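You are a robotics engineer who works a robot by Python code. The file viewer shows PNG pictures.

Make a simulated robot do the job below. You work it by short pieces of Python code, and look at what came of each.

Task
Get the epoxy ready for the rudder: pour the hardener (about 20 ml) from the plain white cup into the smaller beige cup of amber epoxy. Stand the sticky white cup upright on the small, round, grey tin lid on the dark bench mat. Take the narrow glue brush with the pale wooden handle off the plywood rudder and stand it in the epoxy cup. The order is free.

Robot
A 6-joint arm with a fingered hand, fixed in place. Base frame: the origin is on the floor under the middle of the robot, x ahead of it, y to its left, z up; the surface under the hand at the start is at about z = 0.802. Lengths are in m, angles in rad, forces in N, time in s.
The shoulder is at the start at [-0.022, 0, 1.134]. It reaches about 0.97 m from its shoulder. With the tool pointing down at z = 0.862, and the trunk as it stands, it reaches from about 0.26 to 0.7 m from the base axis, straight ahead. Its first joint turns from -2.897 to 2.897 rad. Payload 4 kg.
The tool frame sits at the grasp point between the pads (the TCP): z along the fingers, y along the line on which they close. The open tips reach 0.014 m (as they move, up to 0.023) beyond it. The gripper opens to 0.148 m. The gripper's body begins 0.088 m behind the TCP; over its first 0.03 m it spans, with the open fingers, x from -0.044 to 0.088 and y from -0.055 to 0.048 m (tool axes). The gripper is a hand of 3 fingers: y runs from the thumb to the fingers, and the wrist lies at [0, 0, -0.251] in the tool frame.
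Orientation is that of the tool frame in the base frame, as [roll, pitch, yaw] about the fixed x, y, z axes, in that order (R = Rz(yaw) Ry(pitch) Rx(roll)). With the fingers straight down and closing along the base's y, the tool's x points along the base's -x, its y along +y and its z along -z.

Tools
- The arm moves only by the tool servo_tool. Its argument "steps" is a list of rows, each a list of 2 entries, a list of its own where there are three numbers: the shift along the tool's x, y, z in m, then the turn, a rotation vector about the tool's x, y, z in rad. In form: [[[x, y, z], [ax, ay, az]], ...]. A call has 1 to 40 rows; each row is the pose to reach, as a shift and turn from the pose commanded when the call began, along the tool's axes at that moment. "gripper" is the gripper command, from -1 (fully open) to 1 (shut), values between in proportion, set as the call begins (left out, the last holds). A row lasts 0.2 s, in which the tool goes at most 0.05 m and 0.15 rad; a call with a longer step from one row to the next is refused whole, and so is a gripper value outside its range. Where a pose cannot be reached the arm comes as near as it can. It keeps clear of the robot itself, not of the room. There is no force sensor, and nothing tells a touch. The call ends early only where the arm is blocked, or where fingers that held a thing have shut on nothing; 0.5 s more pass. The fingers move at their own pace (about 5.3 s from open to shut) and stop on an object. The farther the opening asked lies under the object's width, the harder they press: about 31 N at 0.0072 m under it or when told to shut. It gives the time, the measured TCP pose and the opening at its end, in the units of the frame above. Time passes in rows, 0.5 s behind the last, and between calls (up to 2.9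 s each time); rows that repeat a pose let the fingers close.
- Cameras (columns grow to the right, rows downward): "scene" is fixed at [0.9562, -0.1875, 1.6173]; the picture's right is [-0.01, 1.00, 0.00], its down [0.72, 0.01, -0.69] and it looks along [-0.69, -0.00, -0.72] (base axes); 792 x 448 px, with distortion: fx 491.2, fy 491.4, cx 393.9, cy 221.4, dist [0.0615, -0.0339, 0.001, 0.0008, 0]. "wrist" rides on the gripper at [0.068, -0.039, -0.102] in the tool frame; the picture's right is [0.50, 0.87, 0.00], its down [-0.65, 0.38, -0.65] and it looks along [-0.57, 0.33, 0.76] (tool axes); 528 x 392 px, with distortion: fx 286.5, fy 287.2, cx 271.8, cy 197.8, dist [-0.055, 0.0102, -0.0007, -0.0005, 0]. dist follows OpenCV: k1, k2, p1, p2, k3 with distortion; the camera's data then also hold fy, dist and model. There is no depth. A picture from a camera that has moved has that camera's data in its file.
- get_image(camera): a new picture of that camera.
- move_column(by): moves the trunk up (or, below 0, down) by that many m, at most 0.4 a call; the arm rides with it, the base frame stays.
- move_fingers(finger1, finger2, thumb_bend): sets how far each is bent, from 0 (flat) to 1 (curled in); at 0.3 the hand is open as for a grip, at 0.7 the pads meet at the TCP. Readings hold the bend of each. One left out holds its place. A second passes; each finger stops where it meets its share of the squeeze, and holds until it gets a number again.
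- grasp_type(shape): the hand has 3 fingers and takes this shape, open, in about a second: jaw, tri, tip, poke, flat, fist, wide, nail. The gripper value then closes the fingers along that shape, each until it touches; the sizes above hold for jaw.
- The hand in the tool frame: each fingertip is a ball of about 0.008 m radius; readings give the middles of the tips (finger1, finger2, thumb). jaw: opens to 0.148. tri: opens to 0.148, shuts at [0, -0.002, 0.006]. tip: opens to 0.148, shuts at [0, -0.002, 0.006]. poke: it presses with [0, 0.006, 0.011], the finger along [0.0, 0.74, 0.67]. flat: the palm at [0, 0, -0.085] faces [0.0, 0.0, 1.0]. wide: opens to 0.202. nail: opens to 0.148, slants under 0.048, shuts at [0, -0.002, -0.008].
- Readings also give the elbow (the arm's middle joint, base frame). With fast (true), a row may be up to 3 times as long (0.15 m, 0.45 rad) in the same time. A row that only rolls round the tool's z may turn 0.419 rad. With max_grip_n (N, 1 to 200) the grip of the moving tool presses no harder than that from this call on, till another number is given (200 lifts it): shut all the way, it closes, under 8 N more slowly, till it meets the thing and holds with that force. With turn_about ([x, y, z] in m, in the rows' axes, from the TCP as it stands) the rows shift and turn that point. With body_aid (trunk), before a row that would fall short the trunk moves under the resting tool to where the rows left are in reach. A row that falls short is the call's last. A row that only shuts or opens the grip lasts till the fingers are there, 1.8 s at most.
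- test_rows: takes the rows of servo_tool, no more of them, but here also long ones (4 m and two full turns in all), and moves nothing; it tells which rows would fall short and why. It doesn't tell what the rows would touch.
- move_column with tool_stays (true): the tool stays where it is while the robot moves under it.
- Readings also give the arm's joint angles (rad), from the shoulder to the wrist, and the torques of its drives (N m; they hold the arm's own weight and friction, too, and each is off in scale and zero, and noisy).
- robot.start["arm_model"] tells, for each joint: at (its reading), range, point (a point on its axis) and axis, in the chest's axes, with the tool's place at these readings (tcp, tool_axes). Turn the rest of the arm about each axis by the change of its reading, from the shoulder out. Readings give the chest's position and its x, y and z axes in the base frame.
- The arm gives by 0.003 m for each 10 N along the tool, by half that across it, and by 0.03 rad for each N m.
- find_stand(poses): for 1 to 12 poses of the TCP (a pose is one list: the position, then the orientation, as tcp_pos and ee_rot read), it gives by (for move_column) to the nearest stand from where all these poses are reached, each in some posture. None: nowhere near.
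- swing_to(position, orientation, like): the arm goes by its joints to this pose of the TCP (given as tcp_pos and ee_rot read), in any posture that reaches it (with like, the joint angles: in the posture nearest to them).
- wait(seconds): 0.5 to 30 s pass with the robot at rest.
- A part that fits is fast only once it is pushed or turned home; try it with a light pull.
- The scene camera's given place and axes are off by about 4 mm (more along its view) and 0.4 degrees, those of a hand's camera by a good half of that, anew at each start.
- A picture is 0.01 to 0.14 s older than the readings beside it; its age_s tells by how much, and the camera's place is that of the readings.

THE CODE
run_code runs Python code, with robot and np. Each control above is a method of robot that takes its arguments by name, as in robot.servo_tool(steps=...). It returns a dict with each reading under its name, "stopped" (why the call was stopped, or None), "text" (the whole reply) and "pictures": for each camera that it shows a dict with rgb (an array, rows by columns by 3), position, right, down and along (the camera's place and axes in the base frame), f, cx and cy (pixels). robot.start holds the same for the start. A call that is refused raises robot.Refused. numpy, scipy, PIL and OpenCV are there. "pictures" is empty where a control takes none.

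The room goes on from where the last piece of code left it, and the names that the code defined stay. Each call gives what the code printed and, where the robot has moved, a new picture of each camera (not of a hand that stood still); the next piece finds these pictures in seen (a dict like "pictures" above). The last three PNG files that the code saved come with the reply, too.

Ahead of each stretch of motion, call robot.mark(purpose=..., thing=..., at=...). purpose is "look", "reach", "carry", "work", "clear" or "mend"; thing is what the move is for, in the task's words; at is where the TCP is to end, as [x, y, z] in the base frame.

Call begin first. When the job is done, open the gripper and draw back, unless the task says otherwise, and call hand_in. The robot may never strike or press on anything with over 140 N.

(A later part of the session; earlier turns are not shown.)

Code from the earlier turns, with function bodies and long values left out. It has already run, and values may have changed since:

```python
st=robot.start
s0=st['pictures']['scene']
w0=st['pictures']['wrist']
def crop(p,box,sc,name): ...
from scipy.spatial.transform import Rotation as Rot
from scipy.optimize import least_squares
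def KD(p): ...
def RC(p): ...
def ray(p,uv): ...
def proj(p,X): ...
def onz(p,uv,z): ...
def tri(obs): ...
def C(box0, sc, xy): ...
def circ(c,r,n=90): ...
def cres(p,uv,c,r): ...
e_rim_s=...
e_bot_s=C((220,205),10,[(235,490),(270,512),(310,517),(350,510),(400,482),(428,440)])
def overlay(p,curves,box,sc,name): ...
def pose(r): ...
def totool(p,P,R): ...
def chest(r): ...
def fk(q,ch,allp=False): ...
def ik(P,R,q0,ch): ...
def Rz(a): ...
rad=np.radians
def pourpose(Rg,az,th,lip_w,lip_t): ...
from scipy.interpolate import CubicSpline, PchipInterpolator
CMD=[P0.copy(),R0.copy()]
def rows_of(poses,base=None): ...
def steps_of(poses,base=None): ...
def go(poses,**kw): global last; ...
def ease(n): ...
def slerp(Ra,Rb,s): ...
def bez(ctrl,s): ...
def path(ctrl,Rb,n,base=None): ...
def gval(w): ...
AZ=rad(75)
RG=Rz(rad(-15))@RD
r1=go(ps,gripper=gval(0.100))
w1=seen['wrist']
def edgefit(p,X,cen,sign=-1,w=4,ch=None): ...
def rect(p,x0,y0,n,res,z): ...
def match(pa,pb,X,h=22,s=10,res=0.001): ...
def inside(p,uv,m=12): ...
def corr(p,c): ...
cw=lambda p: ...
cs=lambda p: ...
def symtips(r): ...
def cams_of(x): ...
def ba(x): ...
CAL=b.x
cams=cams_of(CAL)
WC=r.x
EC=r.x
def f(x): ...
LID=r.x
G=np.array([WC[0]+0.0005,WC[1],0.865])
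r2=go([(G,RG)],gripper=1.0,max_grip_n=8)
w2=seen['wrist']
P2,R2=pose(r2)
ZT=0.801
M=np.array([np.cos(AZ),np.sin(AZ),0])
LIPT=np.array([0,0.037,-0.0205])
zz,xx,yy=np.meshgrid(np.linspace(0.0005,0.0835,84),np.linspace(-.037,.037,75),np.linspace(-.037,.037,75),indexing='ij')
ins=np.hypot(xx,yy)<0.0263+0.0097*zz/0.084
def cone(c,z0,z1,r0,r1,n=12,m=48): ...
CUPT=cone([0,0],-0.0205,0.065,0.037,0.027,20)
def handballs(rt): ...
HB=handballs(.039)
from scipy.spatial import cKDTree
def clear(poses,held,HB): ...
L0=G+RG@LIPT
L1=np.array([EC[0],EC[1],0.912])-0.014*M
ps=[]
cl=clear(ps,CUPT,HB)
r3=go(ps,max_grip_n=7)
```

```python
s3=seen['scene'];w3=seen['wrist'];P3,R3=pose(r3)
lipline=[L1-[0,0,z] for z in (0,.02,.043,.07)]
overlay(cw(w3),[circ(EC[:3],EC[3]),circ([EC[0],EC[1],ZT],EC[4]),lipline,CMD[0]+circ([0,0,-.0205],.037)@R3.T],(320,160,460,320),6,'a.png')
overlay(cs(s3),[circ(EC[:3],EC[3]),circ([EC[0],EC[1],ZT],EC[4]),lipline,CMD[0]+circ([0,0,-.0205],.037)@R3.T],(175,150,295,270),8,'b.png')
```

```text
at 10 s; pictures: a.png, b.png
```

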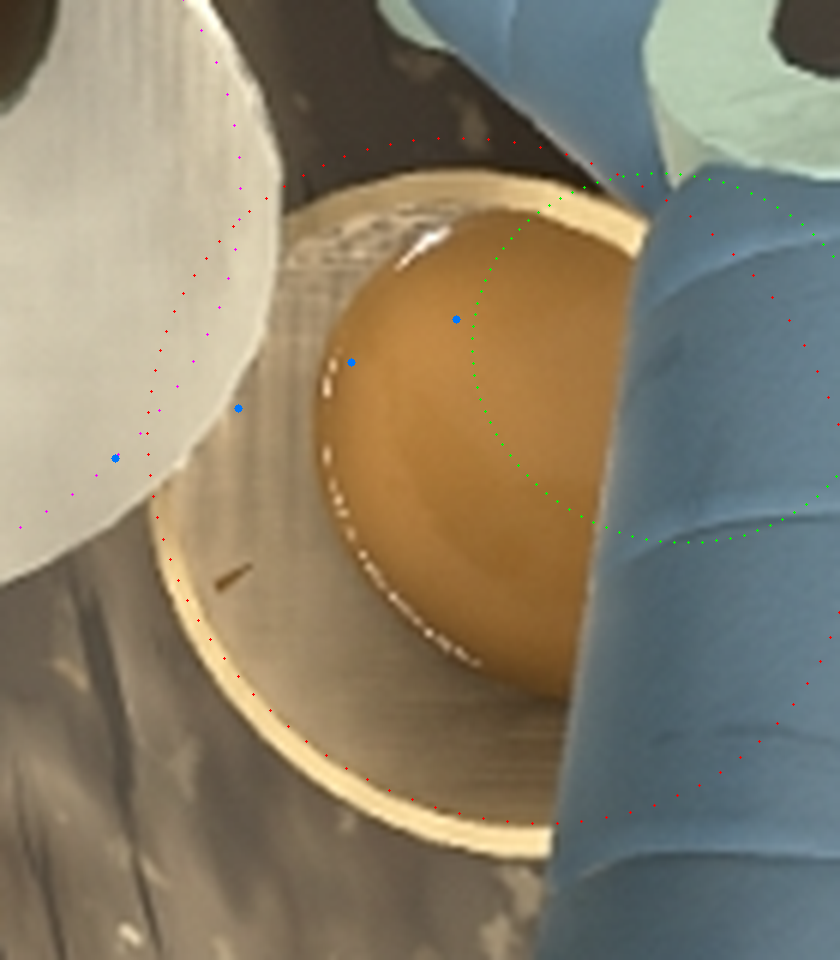

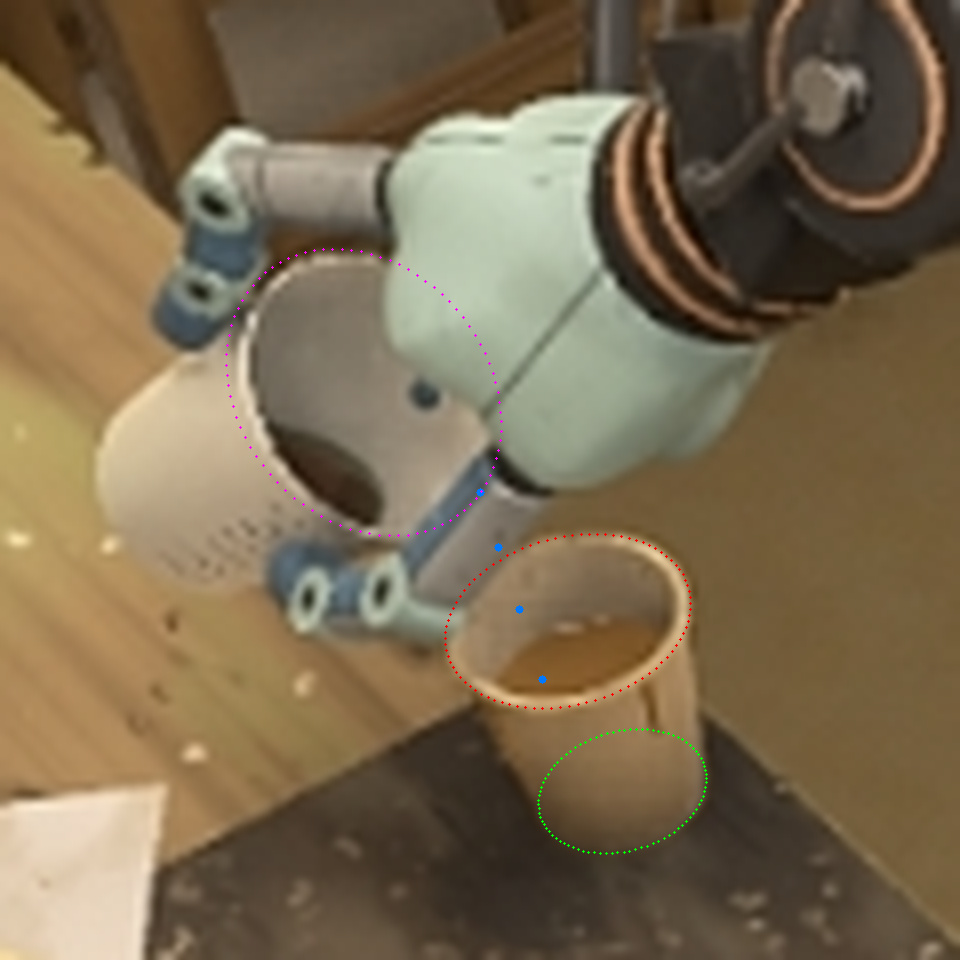

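```python
e_rim_w3=C((320,160),6,[(290,215),(370,180),(460,169),(560,182),(640,214),(152,520),(175,610),(230,705),(310,785),(400,835),(480,855),(545,858)])
def f(x): return np.r_[cres(cs(s0),e_rim_s,x[:3],x[3]),cres(cs(s0),e_bot_s,[x[0],x[1],ZT],x[4]),0.3*cres(cw(w3),e_rim_w3,x[:3],x[3])]
r=least_squares(f,EC);print('epoxy',r.x,np.abs(r.fun).max());EC=r.x
def campose(p):
    return p['position']-pose(last)[1]@np.array([.068,-.0393,-.102])
print('tcp from cam',campose(w3)-CMD[0])
# rim of the white cup in the hand
Pc=campose(w3);wt=totool(cw(w3),Pc,R3)
rim3=np.array([(182,195),(190,162),(215,141),(275,125),(330,139),(358,163),(367,200),(357,227),(325,252),(272,265),(225,254),(193,226)],float)
def f(x): return cres(wt,rim3,x[:3],.037)
r=least_squares(f,[0,0,-.02]);print('rim in tool',r.x,np.abs(r.fun).max())
E=np.array([EC[0],EC[1],0])
ths=np.r_[np.linspace(52,70,6)[1:],np.linspace(70,88,13)[1:],np.linspace(88,108,8)[1:]]
def lipat(th):
    u=np.clip((th-52)/20,0,1);u=u*u*(3-2*u)
    tgt=E+M*np.interp(th,[70,90,108],[-.012,-.009,-.005])+[0,0,np.interp(th,[70,90,108],[.889,.887,.889])]
    return L1*(1-u)+tgt*u
ps=[pourpose(RG,AZ,rad(t),lipat(t),LIPT) for t in ths]
print(steps_of(ps));print(np.c_[ths,np.array([p for p,_ in ps]),clear(ps,CUPT,HB)]);print(robot.test_rows(steps=rows_of(ps))['text'])
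```

```text
epoxy [ 0.2654 -0.4933  0.8712  0.0307  0.0206] 0.7033268263429107
tcp from cam [-0.0018  0.0023 -0.0017]
rim in tool [-0.0026  0.0021 -0.0197] 1.8874854958806715
(np.float64(0.004529366927970522), 0.06283185307179595)
[[ 55.6      0.2502  -0.5443   0.929    0.0273   0.0372   0.1107   0.069    0.0995]
 [ 59.2      0.2511  -0.5425   0.9265   0.0245   0.0341   0.111    0.069    0.0967]
 [ 62.8      0.2521  -0.5403   0.9227   0.0203   0.0294   0.1117   0.0679   0.0926]
 [ 66.4      0.2531  -0.538    0.9191   0.0162   0.0248   0.1121   0.0673   0.0888]
 [ 70.       0.254   -0.5358   0.9174   0.0138   0.022    0.1126   0.0688   0.087 ]
 [ 71.5      0.2543  -0.5348   0.9175   0.0136   0.0214   0.1128   0.0703   0.0864]
 [ 73.       0.2545  -0.5339   0.9181   0.0139   0.0213   0.113    0.0723   0.0856]
 [ 74.5      0.2548  -0.5329   0.9187   0.0143   0.0213   0.1132   0.0744   0.0849]
 [ 76.       0.255   -0.5319   0.9193   0.0147   0.0211   0.1134   0.0764   0.0841]
 [ 77.5      0.2553  -0.5309   0.9199   0.0151   0.021    0.1134   0.0785   0.0834]
 [ 79.       0.2556  -0.5299   0.9205   0.0155   0.0208   0.1135   0.0806   0.0826]
 [ 80.5      0.2559  -0.5288   0.9211   0.0159   0.0207   0.1136   0.0827   0.0819]
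 [ 82.       0.2562  -0.5278   0.9216   0.0163   0.0205   0.1137   0.0848   0.0811]
 [ 83.5      0.2564  -0.5267   0.9221   0.0167   0.0203   0.1139   0.0867   0.0803]
 [ 85.       0.2567  -0.5256   0.9226   0.0171   0.0201   0.114    0.0865   0.0782]
 [ 86.5      0.257   -0.5245   0.923    0.0175   0.0198   0.1141   0.0864   0.0724]
 [ 88.       0.2573  -0.5233   0.9235   0.0178   0.0196   0.1142   0.0862   0.0662]
 [ 90.8571   0.2579  -0.5211   0.9244   0.0187   0.0192   0.1144   0.0861   0.0546]
 [ 93.7143   0.2586  -0.5187   0.9257   0.0201   0.0192   0.1146   0.0864   0.0434]
 [ 96.5714   0.2593  -0.5162   0.9268   0.0214   0.0192   0.1149   0.0868   0.0321]
 [ 99.4286   0.2599  -0.5137   0.9279   0.0228   0.0191   0.1151   0.0871   0.0208]
 [102.2857   0.2606  -0.5111   0.9289   0.0242   0.019    0.1153   0.0874   0.0095]
 [105.1429   0.2613  -0.5085   0.9298   0.0251   0.0188   0.1155   0.0877  -0.0018]
 [108.       0.262   -0.5059   0.9305   0.0254   0.0187   0.1157   0.088   -0.013 ]]
every row is in reach
fingertips at the last pose, as now bent (base frame): [[0.226, -0.507, 0.914], [0.292, -0.525, 0.914], [0.263, -0.5, 0.969]]
at 10 s; pictures: scene, wrist
```

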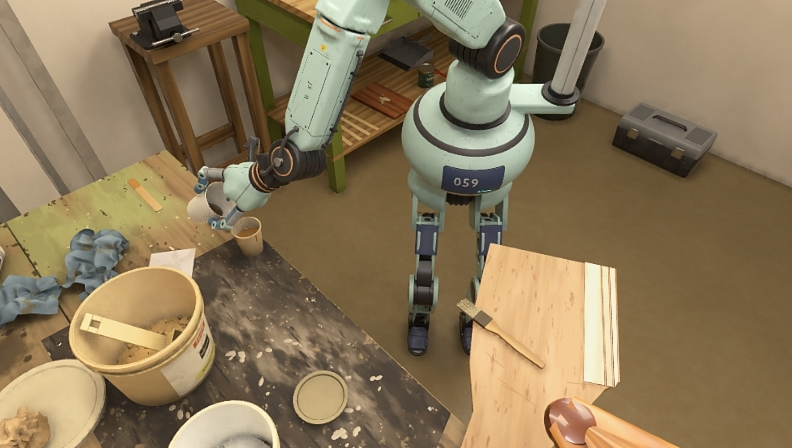

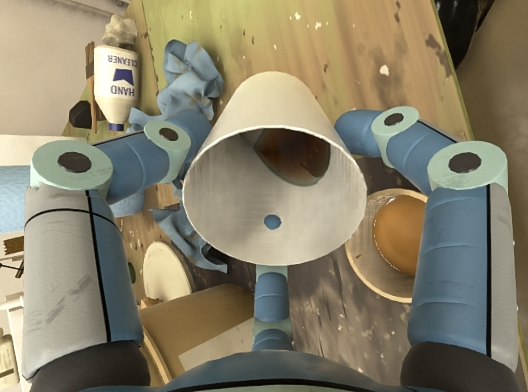

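```python
ths=np.r_[54,58,62,66,69,np.linspace(71,88,12),90,92.5,95,97.5,99.2,100]
E=np.array([EC[0],EC[1]-0.001,0.002])
ps=[pourpose(RG,AZ,rad(t),lipat(t),LIPT) for t in ths]
robot.mark(purpose='work',thing='pour the hardener into the epoxy cup',at=list(map(float,ps[-1][0])))
r4=go(ps)
w4a=r4['pictures'].get('wrist')
if w4a: crop(w4a,(150,40,480,340),3,'a.png')
```

```text
time_s: 14.8
tcp_pos: [0.2606, -0.5155, 0.9313]
ee_rot: [-1.399, -0.004, 2.877]
width: 0.0632
shape: jaw
bend: [0.53, 0.54, 0.53]
fingertips: [[0.0336, 0.0188, 0.0057], [-0.0346, 0.0192, 0.0057], [-0.0003, -0.0386, 0.0059]]
joint angles: [0.637, 1.124, 0.0, 1.799, -1.944, 1.634, -0.089]
joint torques: [2.4, -23.7, -1.01, -2.28, -0.3, 1.4, 0.0]
elbow: [0.2775, -0.2094, 1.2238]
joints allow a turn about the tool's z of: [2.967, -2.793]
trunk travel left (down, up): [-0.282, 0.034]
chest position: [-0.0529, -0.0006, 1.1364]
chest axes: [[0.9923, 0.0, -0.1238], [0.0, 1.0, 0.0001], [0.1238, -0.0001, 0.9923]]
stopped None err [ 0.0005 -0.0013  0.0012] [ 0.0037  0.0032 -0.0028]
at 15 s; pictures: scene, wrist
```

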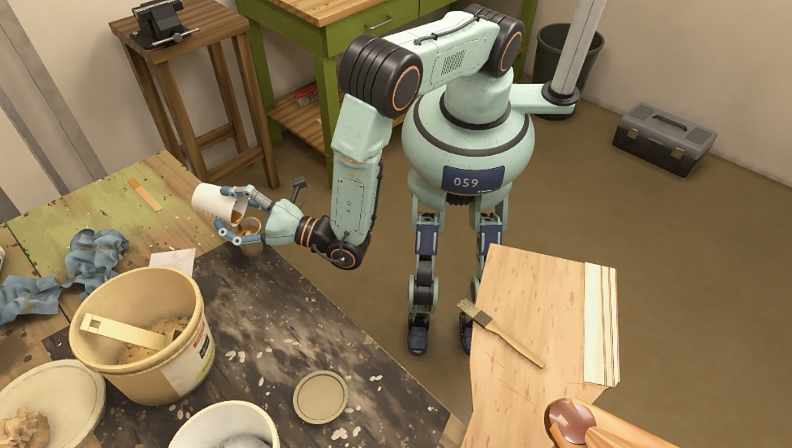

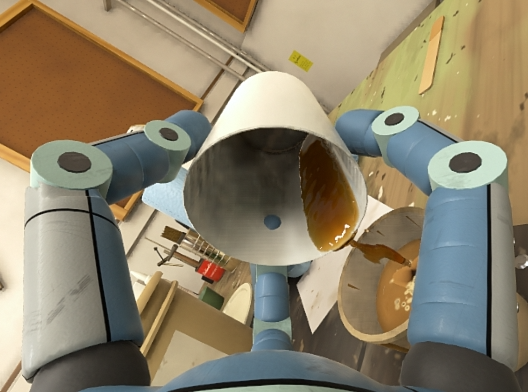

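```python
crop(seen['wrist'],(170,100,450,360),3.5,'a.png');crop(seen['scene'],(180,160,300,270),8,'b.png')
r=robot.wait(seconds=3.0)
w=robot.get_image(camera='wrist')['pictures']['wrist'];crop(w,(170,100,450,360),3.5,'c.png')
```

```text
at 21 s; pictures: scene, wrist, a.png, b.png, c.png
```

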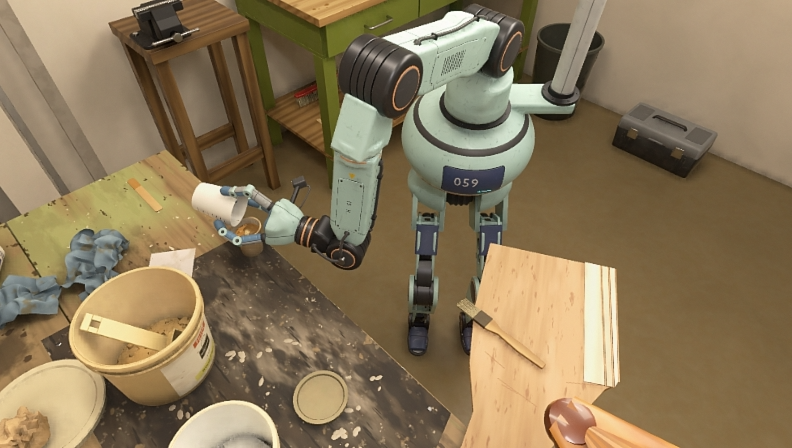

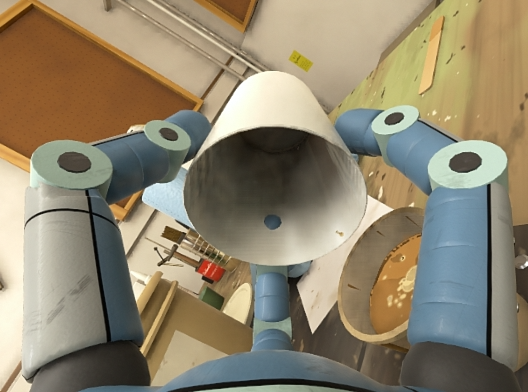

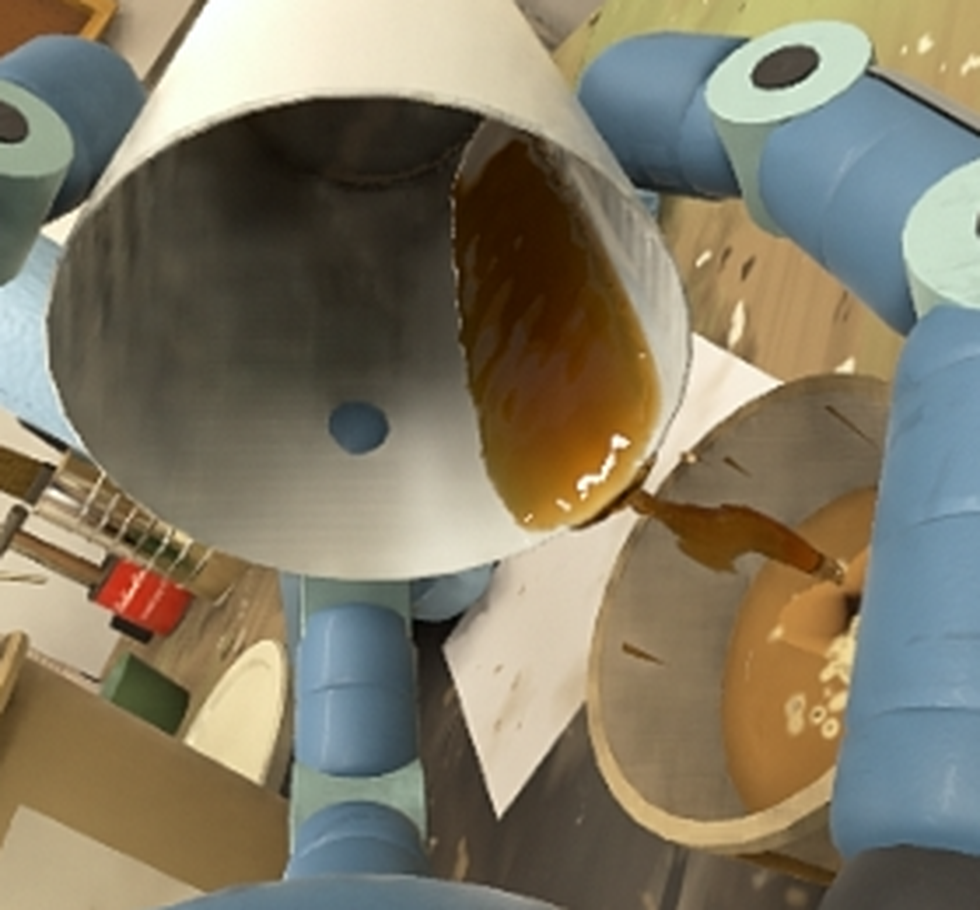

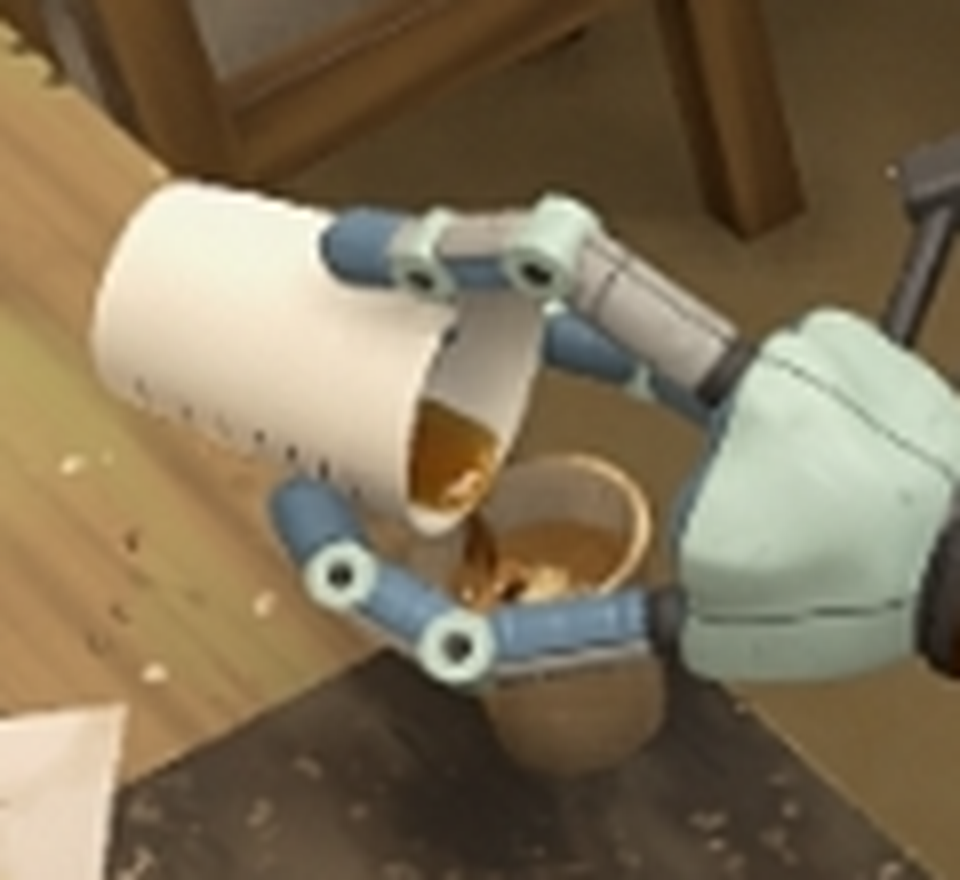

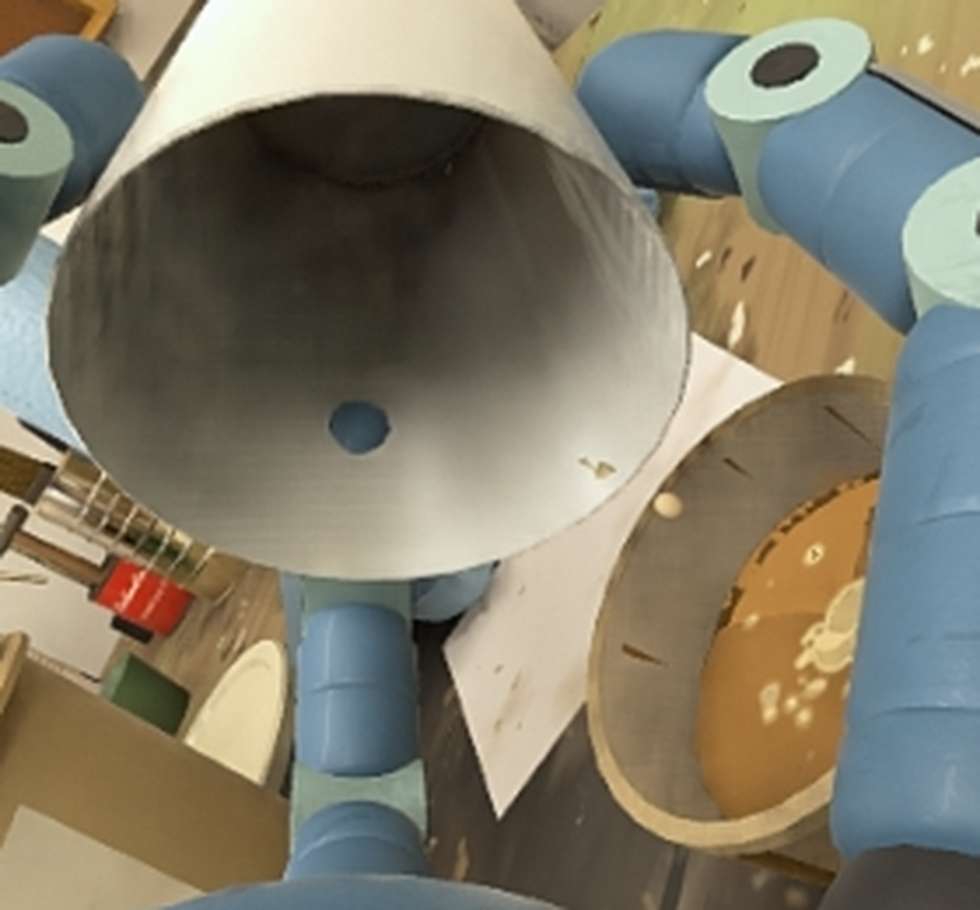

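```python
w=robot.get_image(camera='wrist')['pictures']['wrist'];crop(w,(170,100,450,360),3.5,'c.png');w4=w
sil_s=np.array([(169,447),(185,421),(207,406),(233,400),(257,406),(274,423),(279,445)],float)
sil_w=C((0,0),2.5,[(285,598),(340,590),(400,603),(455,635),(478,670),(460,707),(410,721),(350,715),(310,700)])
def f(x): return np.r_[cres(cams['s0'],sil_s,x[:3],x[3]),cres(cams['w0'],sil_w,x[:3],x[3])]
r=least_squares(f,[.72,-.42,.92,.07]);print('silica',r.x,np.abs(r.fun).max(),'gap to lid centre',np.linalg.norm(r.x[:2]-LID[:2])-r.x[3])
e_rim_w4=C((170,100),3.5,[(880,379),(830,375),(770,390),(710,428),(655,492),(610,580),(588,680),(603,770),(650,830),(720,850),(780,835),(828,808)])
def f(x): return np.r_[cres(cs(s0),e_rim_s,x[:3],x[3]),cres(cs(s0),e_bot_s,[x[0],x[1],ZT],x[4]),0.3*cres(cw(w3),e_rim_w3,x[:3],x[3]),0.3*cres(cw(w4),e_rim_w4,x[:3],x[3])]
r=least_squares(f,EC);print('epoxy',r.x,np.abs(r.fun).max());EC=r.x
La=CMD[0]+CMD[1]@LIPT
T=np.array([LID[0],LID[1],0.905]);Lb=T+RG@LIPT
ps=[];n=30
for t in np.arange(1,n+1)/n:
    u=np.clip(t/.8,0,1);th=rad(100)*(0.5+0.5*np.cos(np.pi*u))
    s=0.5-0.5*np.cos(np.pi*np.clip((t-.1)/.9,0,1))
    lw=bez([La,La+[0,0,.07],La+[0.03,.02,.16],Lb+[-.10,-.05,.09],Lb+[0,0,.06],Lb],s)
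    ps.append(pourpose(RG,AZ,th,lw,LIPT))
cl=clear(ps,CUPT,HB);print(steps_of(ps));print(np.c_[np.array([p for p,_ in ps]),cl]);print(robot.test_rows(steps=rows_of(ps+[(T-[0,0,.04],RG)]))['text'])
```

```text
silica [ 0.7246 -0.4165  0.9187  0.0746] 1.190319048850507 gap to lid centre 0.09200934155436043
epoxy [ 0.2651 -0.4935  0.8712  0.0306  0.0208] 0.6052053647318957
(np.float64(0.040424794863237905), 0.11390559071654581)
[[ 0.26   -0.5145  0.93    0.0247  0.0203  0.1144  0.0891  0.0223]
 [ 0.2598 -0.5153  0.9297  0.0243  0.0205  0.1144  0.0891  0.0275]
 [ 0.2594 -0.5167  0.9291  0.0236  0.0208  0.1143  0.0891  0.036 ]
 [ 0.2589 -0.5186  0.9294  0.0238  0.0222  0.1141  0.0903  0.049 ]
 [ 0.2583 -0.5208  0.9317  0.0262  0.0256  0.1137  0.0939  0.0672]
 [ 0.2579 -0.5233  0.936   0.0304  0.0312  0.1126  0.0998  0.0904]
 [ 0.2579 -0.5256  0.9422  0.0366  0.0391  0.1111  0.1038  0.103 ]
 [ 0.2588 -0.5273  0.9499  0.0441  0.0489  0.1089  0.1061  0.1156]
 [ 0.2614 -0.5278  0.959   0.0518  0.0595  0.1053  0.1096  0.1286]
 [ 0.2665 -0.5264  0.9688  0.0577  0.0687  0.1006  0.1142  0.1387]
 [ 0.2751 -0.5223  0.9786  0.0599  0.0789  0.0962  0.1192  0.149 ]
 [ 0.2879 -0.5148  0.9876  0.0586  0.0909  0.0928  0.1242  0.1588]
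 [ 0.3055 -0.5035  0.9951  0.06    0.0985  0.0903  0.1283  0.1673]
 [ 0.3281 -0.4885  1.0003  0.065   0.1041  0.085   0.1312  0.1738]
 [ 0.3551 -0.4701  1.0029  0.0758  0.116   0.0715  0.1322  0.1777]
 [ 0.3856 -0.4491  1.0025  0.0941  0.1353  0.0589  0.1312  0.1788]
 [ 0.4182 -0.4266  0.9993  0.1204  0.1608  0.0545  0.128   0.1771]
 [ 0.4512 -0.404   0.9936  0.1526  0.1893  0.0597  0.1229  0.1728]
 [ 0.4828 -0.3824  0.9858  0.1872  0.2129  0.0697  0.116   0.1664]
 [ 0.5116 -0.3631  0.9765  0.2205  0.2371  0.0766  0.1078  0.1583]
 [ 0.5363 -0.3469  0.9664  0.2499  0.2593  0.0813  0.0987  0.1491]
 [ 0.5563 -0.334   0.956   0.2739  0.2727  0.0847  0.0892  0.1394]
 [ 0.5715 -0.3246  0.9458  0.2912  0.2785  0.0894  0.0796  0.1297]
 [ 0.5821 -0.3183  0.9364  0.3026  0.2826  0.094   0.0704  0.1204]
 [ 0.589  -0.3145  0.9278  0.3094  0.2846  0.0977  0.0618  0.1118]
 [ 0.5929 -0.3123  0.9202  0.313   0.2845  0.0999  0.0542  0.1042]
 [ 0.5948 -0.3113  0.9138  0.3144  0.2833  0.1012  0.0478  0.0978]
 [ 0.5956 -0.3109  0.909   0.3147  0.2818  0.1019  0.043   0.093 ]
 [ 0.5957 -0.3109  0.906   0.3145  0.2806  0.1022  0.04    0.09  ]
 [ 0.5957 -0.3109  0.905   0.3144  0.2801  0.1023  0.039   0.089 ]]
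every row is in reach
fingertips at the last pose, as now bent (base frame): [[0.568, -0.284, 0.86], [0.633, -0.302, 0.86], [0.585, -0.349, 0.859]]
at 25 s; pictures: scene, wrist, c.png
```

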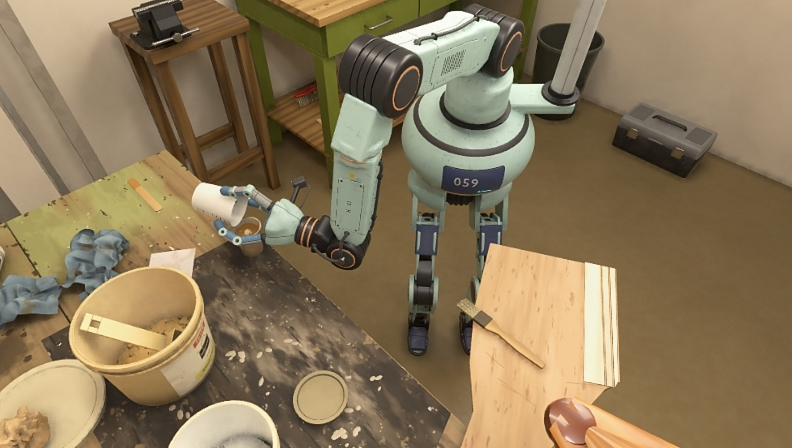

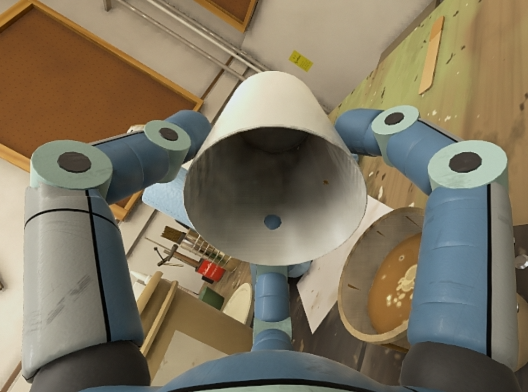

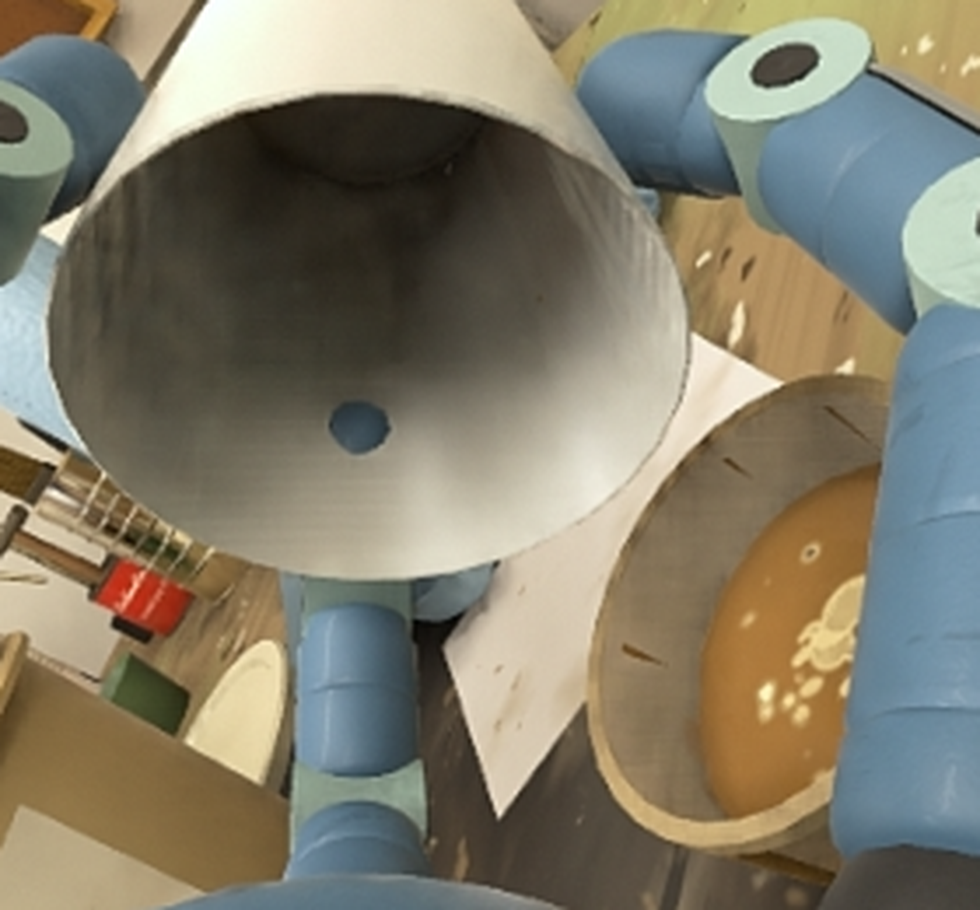

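```python
T=np.array([LID[0],LID[1],0.895]);Lb=T+RG@LIPT
ps=[];n=28
for t in np.arange(1,n+1)/n:
    u=np.clip(t/.8,0,1);th=rad(100)*(0.5+0.5*np.cos(np.pi*u))
    s=0.5-0.5*np.cos(np.pi*np.clip((t-.1)/.9,0,1))
    lw=bez([La,La+[0,0,.06],La+[0.03,.02,.13],Lb+[-.10,-.05,.08],Lb+[0,0,.05],Lb],s)
    ps.append(pourpose(RG,AZ,th,lw,LIPT))
cl=clear(ps,CUPT,HB);print(steps_of(ps),cl.min(0));assert cl[:,:3].min()>0.018
robot.mark(purpose='carry',thing='white cup to the tin lid',at=[float(LID[0]),float(LID[1]),0.871])
r5=go(ps)
```

```text
(np.float64(0.04316599385354171), 0.12218241340726335) [0.0235 0.0203 0.0565 0.029  0.0225]
time_s: 30.9
tcp_pos: [0.5963, -0.3119, 0.8958]
ee_rot: [-3.139, 0.0, 2.876]
width: 0.0624
shape: jaw
bend: [0.53, 0.54, 0.53]
fingertips: [[0.0336, 0.0188, 0.0057], [-0.0327, 0.0186, 0.005], [-0.0003, -0.0386, 0.0059]]
joint angles: [0.471, 1.052, 0.0, 0.812, 0.059, 1.166, -1.798]
joint torques: [1.94, -28.52, -1.03, -5.77, -0.12, 0.02, -0.04]
elbow: [0.302, -0.1553, 1.2477]
joints allow a turn about the tool's z of: [4.712, -1.222]
trunk travel left (down, up): [-0.282, 0.034]
chest position: [-0.0529, -0.0005, 1.1364]
chest axes: [[0.9923, 0.0, -0.1238], [0.0, 1.0, 0.0], [0.1238, 0.0, 0.9923]]
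stopped None err [ 0.0006 -0.001   0.0008] [-0.0025  0.0007 -0.0038]
at 31 s; pictures: scene, wrist
```

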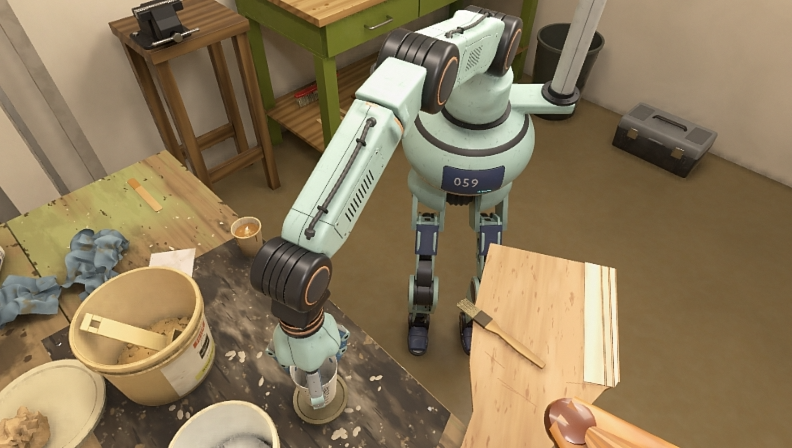

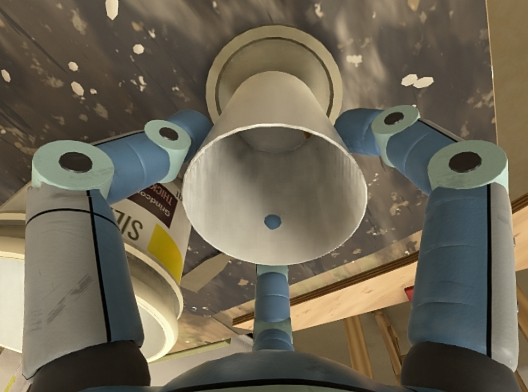

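```python
s5=seen['scene'];w5=seen['wrist'];P5,R5=pose(r5);Pc=campose(w5);print(Pc, w2['position']-R2@np.array([.068,-.0393,-.102]))
cv=[circ(LID[:3],LID[3]),Pc+circ([0,0,.065],.027)@R5.T,circ([Pc[0],Pc[1],.806],.027)]
overlay(cw(w5),cv,(170,10,380,200),5,'a.png');overlay(cs(s5),cv,(275,340,365,435),10,'b.png')
crop(s5,(210,200,290,280),10,'c.png')
```

```text
[ 0.5935 -0.3121  0.8953] [ 0.3811 -0.4233  0.8659]
at 31 s; pictures: a.png, b.png, c.png
```

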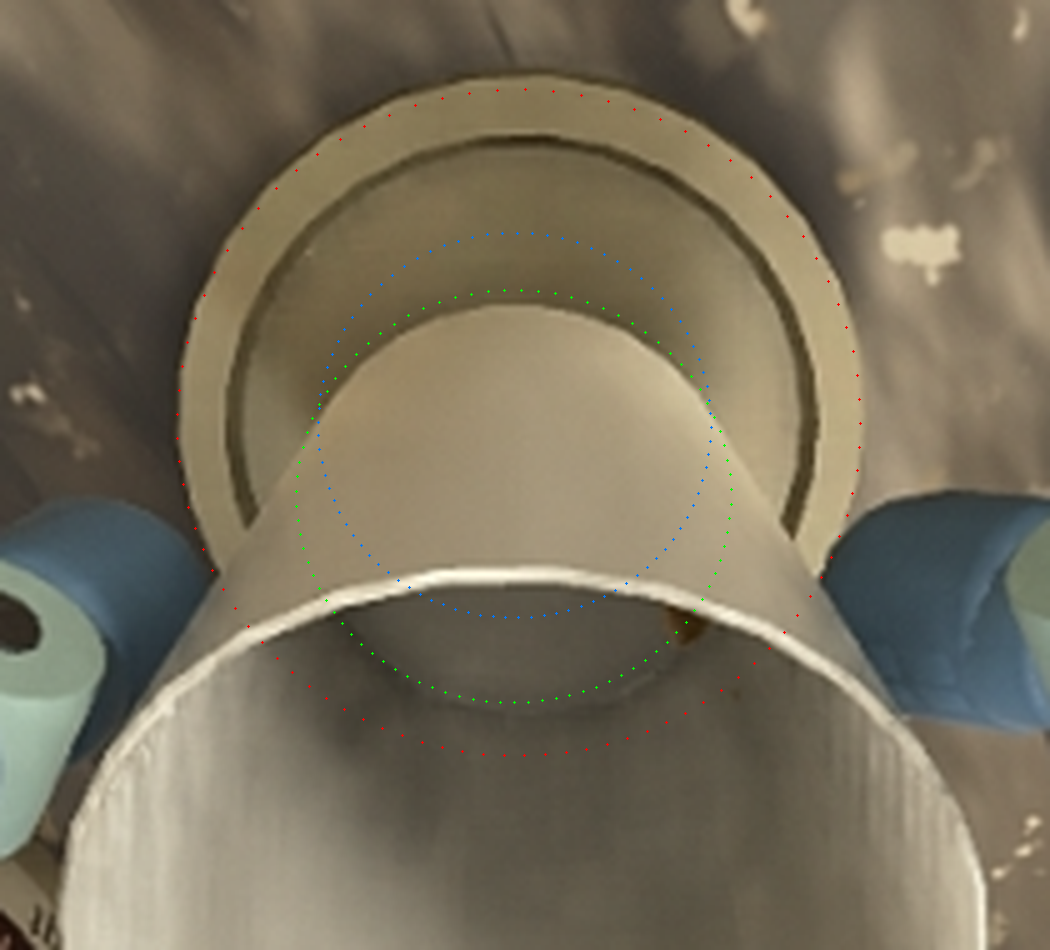

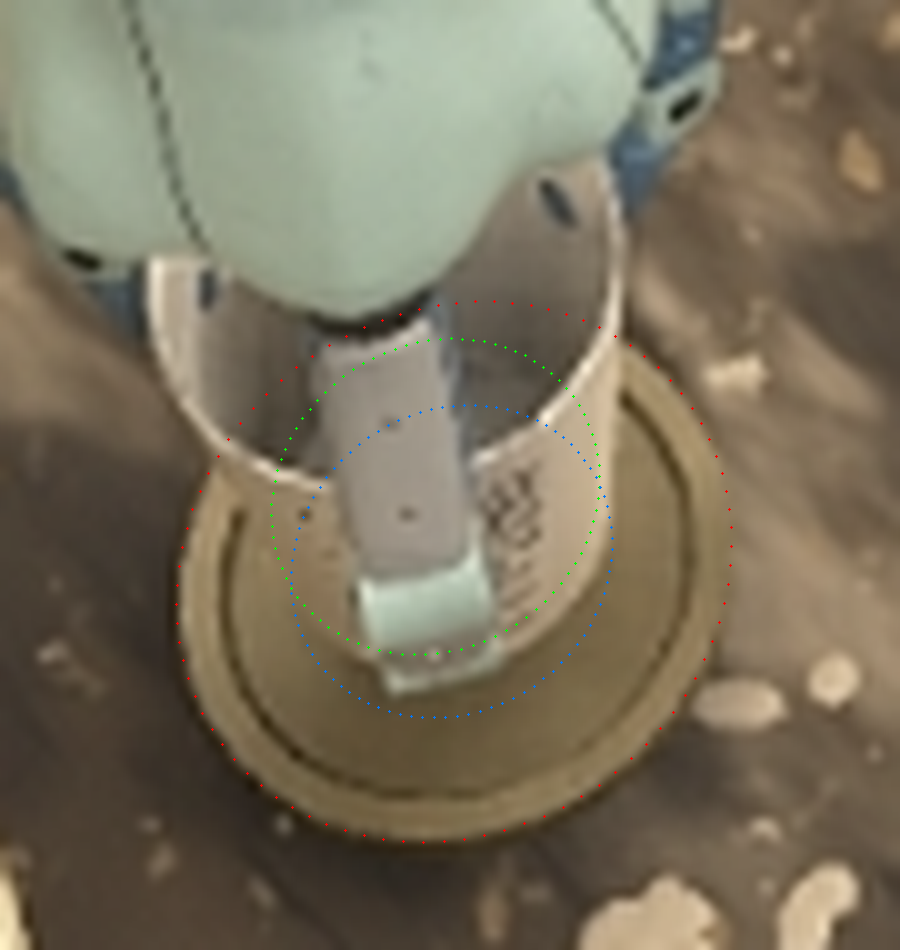

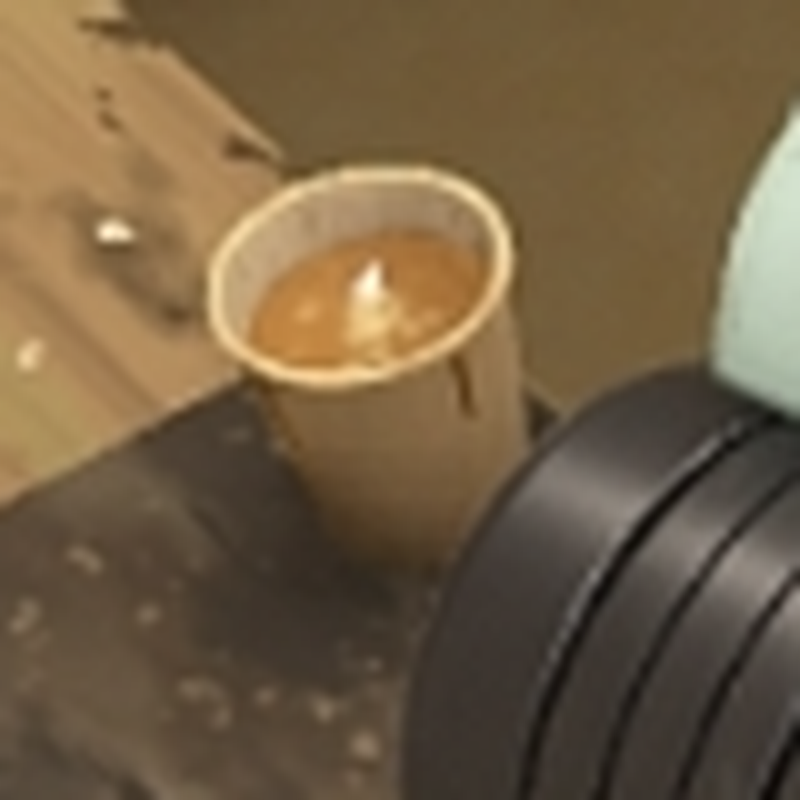

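```python
T=np.array([LID[0]-0.001,LID[1],0.868])
robot.mark(purpose='carry',thing='white cup onto the tin lid',at=list(map(float,T)))
r6=go(path([T],RG,6))
if r6['stopped'] is None:
    robot.mark(purpose='clear',thing='white cup on the tin lid',at=list(map(float,T)))
    r7=robot.grasp_type(shape='nail');print(r7['text'],r7['stopped']);last=r7
```

```text
time_s: 32.8
tcp_pos: [0.5955, -0.3113, 0.8695]
ee_rot: [-3.138, 0.002, 2.876]
width: 0.0614
shape: jaw
bend: [0.54, 0.54, 0.54]
fingertips: [[0.0335, 0.0175, 0.0058], [-0.0326, 0.017, 0.0048], [-0.0001, -0.0388, 0.0066]]
joint angles: [0.468, 1.091, 0.0, 0.812, 0.059, 1.127, -1.794]
joint torques: [1.9, -27.02, -1.27, -4.39, 0.04, 0.2, -0.07]
elbow: [0.3043, -0.1559, 1.2332]
joints allow a turn about the tool's z of: [4.712, -1.222]
trunk travel left (down, up): [-0.282, 0.034]
chest position: [-0.0533, -0.0003, 1.1363]
chest axes: [[0.9923, 0.0, -0.1235], [0.0, 1.0, -0.0002], [0.1235, 0.0002, 0.9923]]
stopped None err [ 0.0008 -0.0004  0.0015] [-0.004  -0.001  -0.0038]
time_s: 33.7
tcp_pos: [0.596, -0.3102, 0.8671]
ee_rot: [-3.139, 0.0, 2.876]
width: 0.1381
shape: nail
bend: [0.31, 0.31, 0.33]
fingertips: [[0.0703, 0.0397, 0.0054], [-0.0699, 0.0397, 0.0063], [-0.0005, -0.0796, 0.0067]]
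joint angles: [0.468, 1.091, 0.0, 0.815, 0.059, 1.124, -1.796]
joint torques: [1.6, -28.46, -0.81, -5.64, -0.15, -0.02, -0.02]
elbow: [0.3034, -0.1576, 1.232]
trunk travel left (down, up): [-0.282, 0.034]
chest position: [-0.0529, -0.0005, 1.1363]
chest axes: [[0.9923, 0.0, -0.1238], [0.0, 1.0, 0.0], [0.1238, 0.0, 0.9923]] None
at 34 s; pictures: scene, wrist
```

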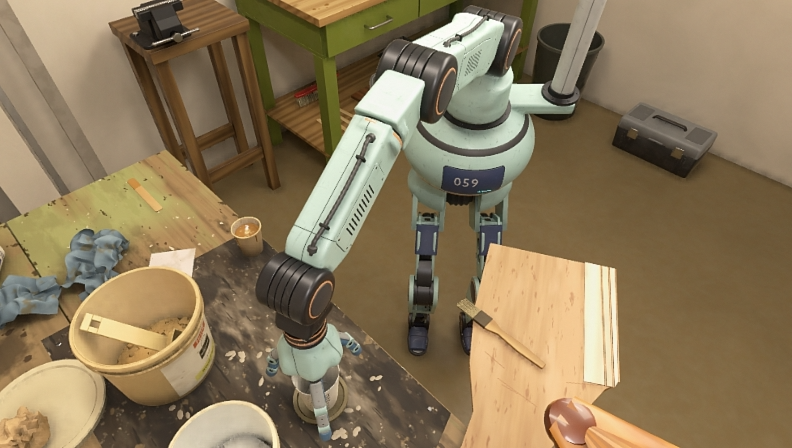

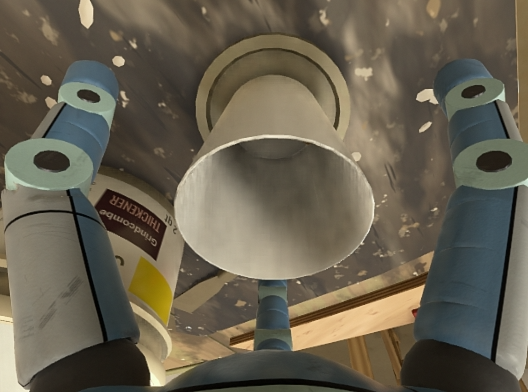

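```python
bs={n:C((445,285),9,uv) for n,uv in dict(tipA=(107,172),tipB=(185,118),fA=(258,297),fB=(330,228),fC=(430,303),fD=(357,374),endA=(875,748),endB=(908,713),cross=(432,665),knot=(457,222),knot2=(778,512)).items()}
bw={n:C((370,160),9,uv) for n,uv in dict(tipA=(335,240),tipB=(458,226),fA=(324,392),fB=(446,370),fC=(438,466),fD=(320,486),endA=(324,816),endB=(373,810),cross=(133,640),knot=(547,385),knot2=(455,662)).items()}
BR={}
for n in bs:
    X,e=tri([(cams['s0'],bs[n]),(cams['w0'],bw[n])]);BR[n]=X;print(n,X,e)
tip=(BR['tipA']+BR['tipB'])/2;end=(BR['endA']+BR['endB'])/2
U=end-tip;print(np.linalg.norm(U));U[2]=0;U/=np.linalg.norm(U);yawb=np.arctan2(U[1],U[0]);print(np.degrees(yawb))
RB=Rot.from_euler('xyz',[np.pi,0,yawb]).as_matrix()
gp=end-0.040*U+RB[:,1]*0.004
pre=np.array([gp[0],gp[1],0.865]);Pa=CMD[0].copy();n=24;ps=[]
for t in np.arange(1,n+1)/n:
    s=0.5-0.5*np.cos(np.pi*np.clip((t-.14)/.80,0,1))
    p=Pa+(pre-Pa)*s
    p[2]=float(PchipInterpolator([-.05,0,.24,.5,1,1.05],[Pa[2],Pa[2],.945,.950,pre[2],pre[2]])(t))
    u=np.clip((t-.1)/.9,0,1);u=0.6*(0.5-0.5*np.cos(np.pi*u))+0.4*u
    ps.append((p,slerp(RG,RB,u)))
print(steps_of(ps));print(np.array([p for p,_ in ps]));print(robot.test_rows(steps=rows_of(ps))['text'])
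```

```text
tipA [ 0.4165 -0.0662  0.8176] [array([-0.2,  0.2]), array([0.3, 0.1])]
tipB [ 0.4018 -0.0476  0.8173] [array([ 0., -0.]), array([-0.1, -0. ])]
fA [ 0.4467 -0.0369  0.8171] [array([-0.,  0.]), array([0., 0.])]
fB [ 0.4294 -0.0195  0.8173] [array([ 0.1, -0.1]), array([-0.1, -0. ])]
fC [ 0.4486 -0.0011  0.819 ] [array([ 0.2, -0.2]), array([-0.2, -0.1])]
fD [ 0.4658 -0.0186  0.8187] [array([ 0.1, -0.1]), array([-0.1, -0. ])]
endA [0.546  0.0712 0.8168] [array([ 0.1, -0.2]), array([-0.2, -0. ])]
endB [0.5383 0.0794 0.817 ] [array([ 0.3, -0.3]), array([-0.4, -0.1])]
cross [ 0.5267 -0.0107  0.811 ] [array([ 0., -0.]), array([-0.1, -0. ])]
knot [0.4237 0.0091 0.8115] [array([ 0.1, -0.1]), array([-0.2, -0. ])]
knot2 [0.4935 0.0629 0.8118] [array([-0.4,  0.4]), array([0.5, 0.1])]
0.1875157259455431
44.82645804561297
(np.float64(0.029958120959806003), 0.1301908994312186)
[[ 0.5947 -0.3109  0.8739]
 [ 0.5947 -0.3109  0.8887]
 [ 0.5947 -0.3109  0.9078]
 [ 0.5945 -0.3099  0.9265]
 [ 0.5933 -0.3045  0.9405]
 [ 0.5911 -0.2945  0.9454]
 [ 0.588  -0.2803  0.9467]
 [ 0.584  -0.2621  0.9479]
 [ 0.5792 -0.2405  0.9488]
 [ 0.5739 -0.216   0.9495]
 [ 0.568  -0.1893  0.9499]
 [ 0.5618 -0.1611  0.95  ]
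 [ 0.5554 -0.1321  0.9483]
 [ 0.549  -0.1032  0.9437]
 [ 0.5429 -0.0751  0.9367]
 [ 0.537  -0.0486  0.928 ]
 [ 0.5317 -0.0243  0.918 ]
 [ 0.527  -0.0029  0.9075]
 [ 0.523   0.015   0.897 ]
 [ 0.52    0.0289  0.887 ]
 [ 0.5178  0.0385  0.8783]
 [ 0.5167  0.0435  0.8713]
 [ 0.5166  0.0443  0.8667]
 [ 0.5166  0.0443  0.865 ]]
every row is in reach
fingertips at the last pose, as now bent (base frame): [[0.596, 0.065, 0.86], [0.496, -0.035, 0.859], [0.459, 0.102, 0.86]]
at 35 s; pictures: scene, wrist
```

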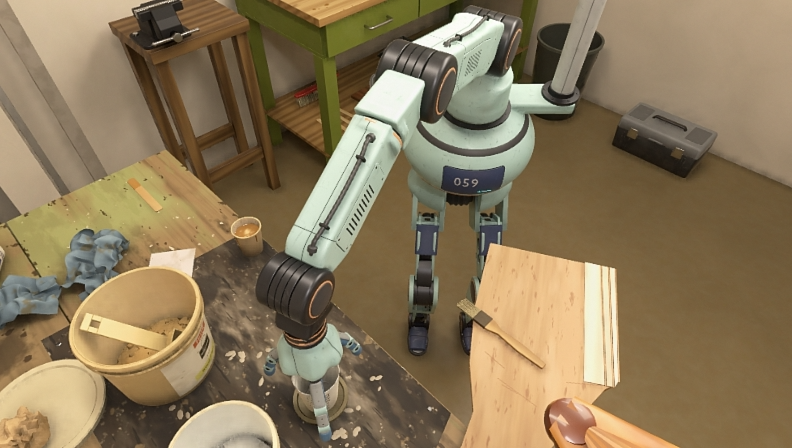

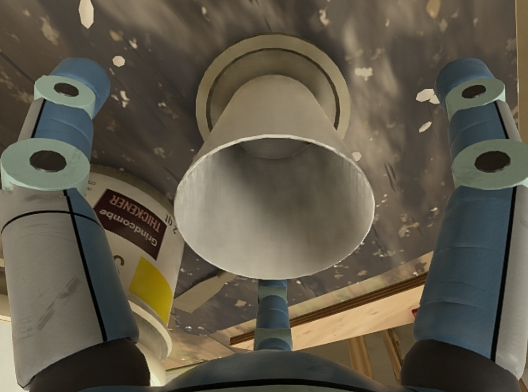

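```python
robot.mark(purpose='reach',thing='glue brush',at=[float(gp[0]),float(gp[1]),0.82])
r8=go(ps,gripper=gval(0.040),max_grip_n=8)
```

```text
time_s: 40.2
tcp_pos: [0.5165, 0.0439, 0.8649]
ee_rot: [-3.136, 0.003, 0.783]
width: 0.0404
shape: nail
bend: [0.63, 0.64, 0.52]
fingertips: [[0.0246, 0.0141, -0.0084], [-0.0239, 0.0147, -0.0086], [-0.0004, -0.0283, -0.0075]]
joint angles: [-0.08, 0.689, 0.0, 1.662, -0.01, 0.672, 0.874]
joint torques: [0.04, -22.8, -0.83, -4.23, -0.05, -0.15, -0.11]
elbow: [0.2729, 0.0186, 1.3654]
joints allow a turn about the tool's z of: [2.094, -3.84]
trunk travel left (down, up): [-0.282, 0.034]
chest position: [-0.053, -0.0006, 1.1364]
chest axes: [[0.9923, 0.0, -0.1237], [0.0, 1.0, 0.0001], [0.1237, -0.0001, 0.9923]]
stopped None err [-0.0001 -0.0004 -0.0001] [0.0018 0.0061 0.0006]
at 40 s; pictures: scene, wrist
```

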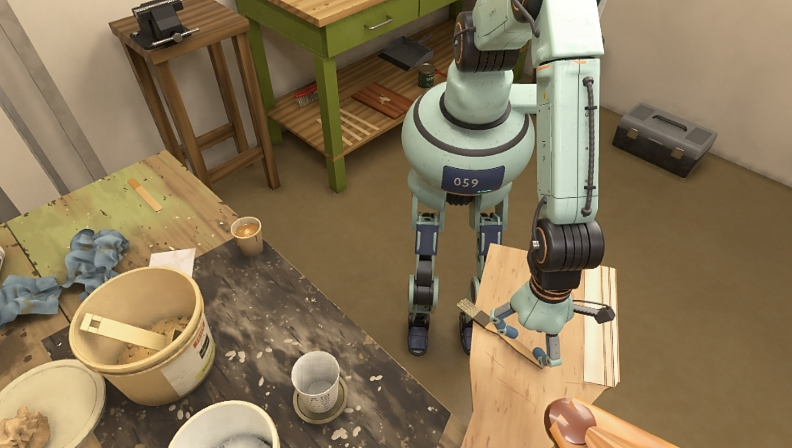

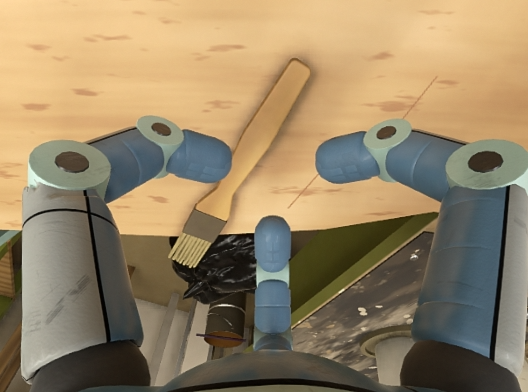

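```python
s8=seen['scene'];w8=seen['wrist'];P8,R8=pose(r8);Pc=campose(w8);print(Pc)
T8=Pc+symtips(r8)@R8.T
Td=T8.copy();Td[:,2]=.8185
overlay(cw(w8),[np.array([BR[k] for k in list(BR)[:8]]),T8,Td,[BR['cross'],BR['knot'],BR['knot2']]],(130,30,450,290),4,'a.png')
overlay(cs(s8),[T8,Td],(445,280,575,385),8,'b.png')
```

```text
[0.5164 0.0424 0.8643]
at 40 s; pictures: a.png, b.png
```

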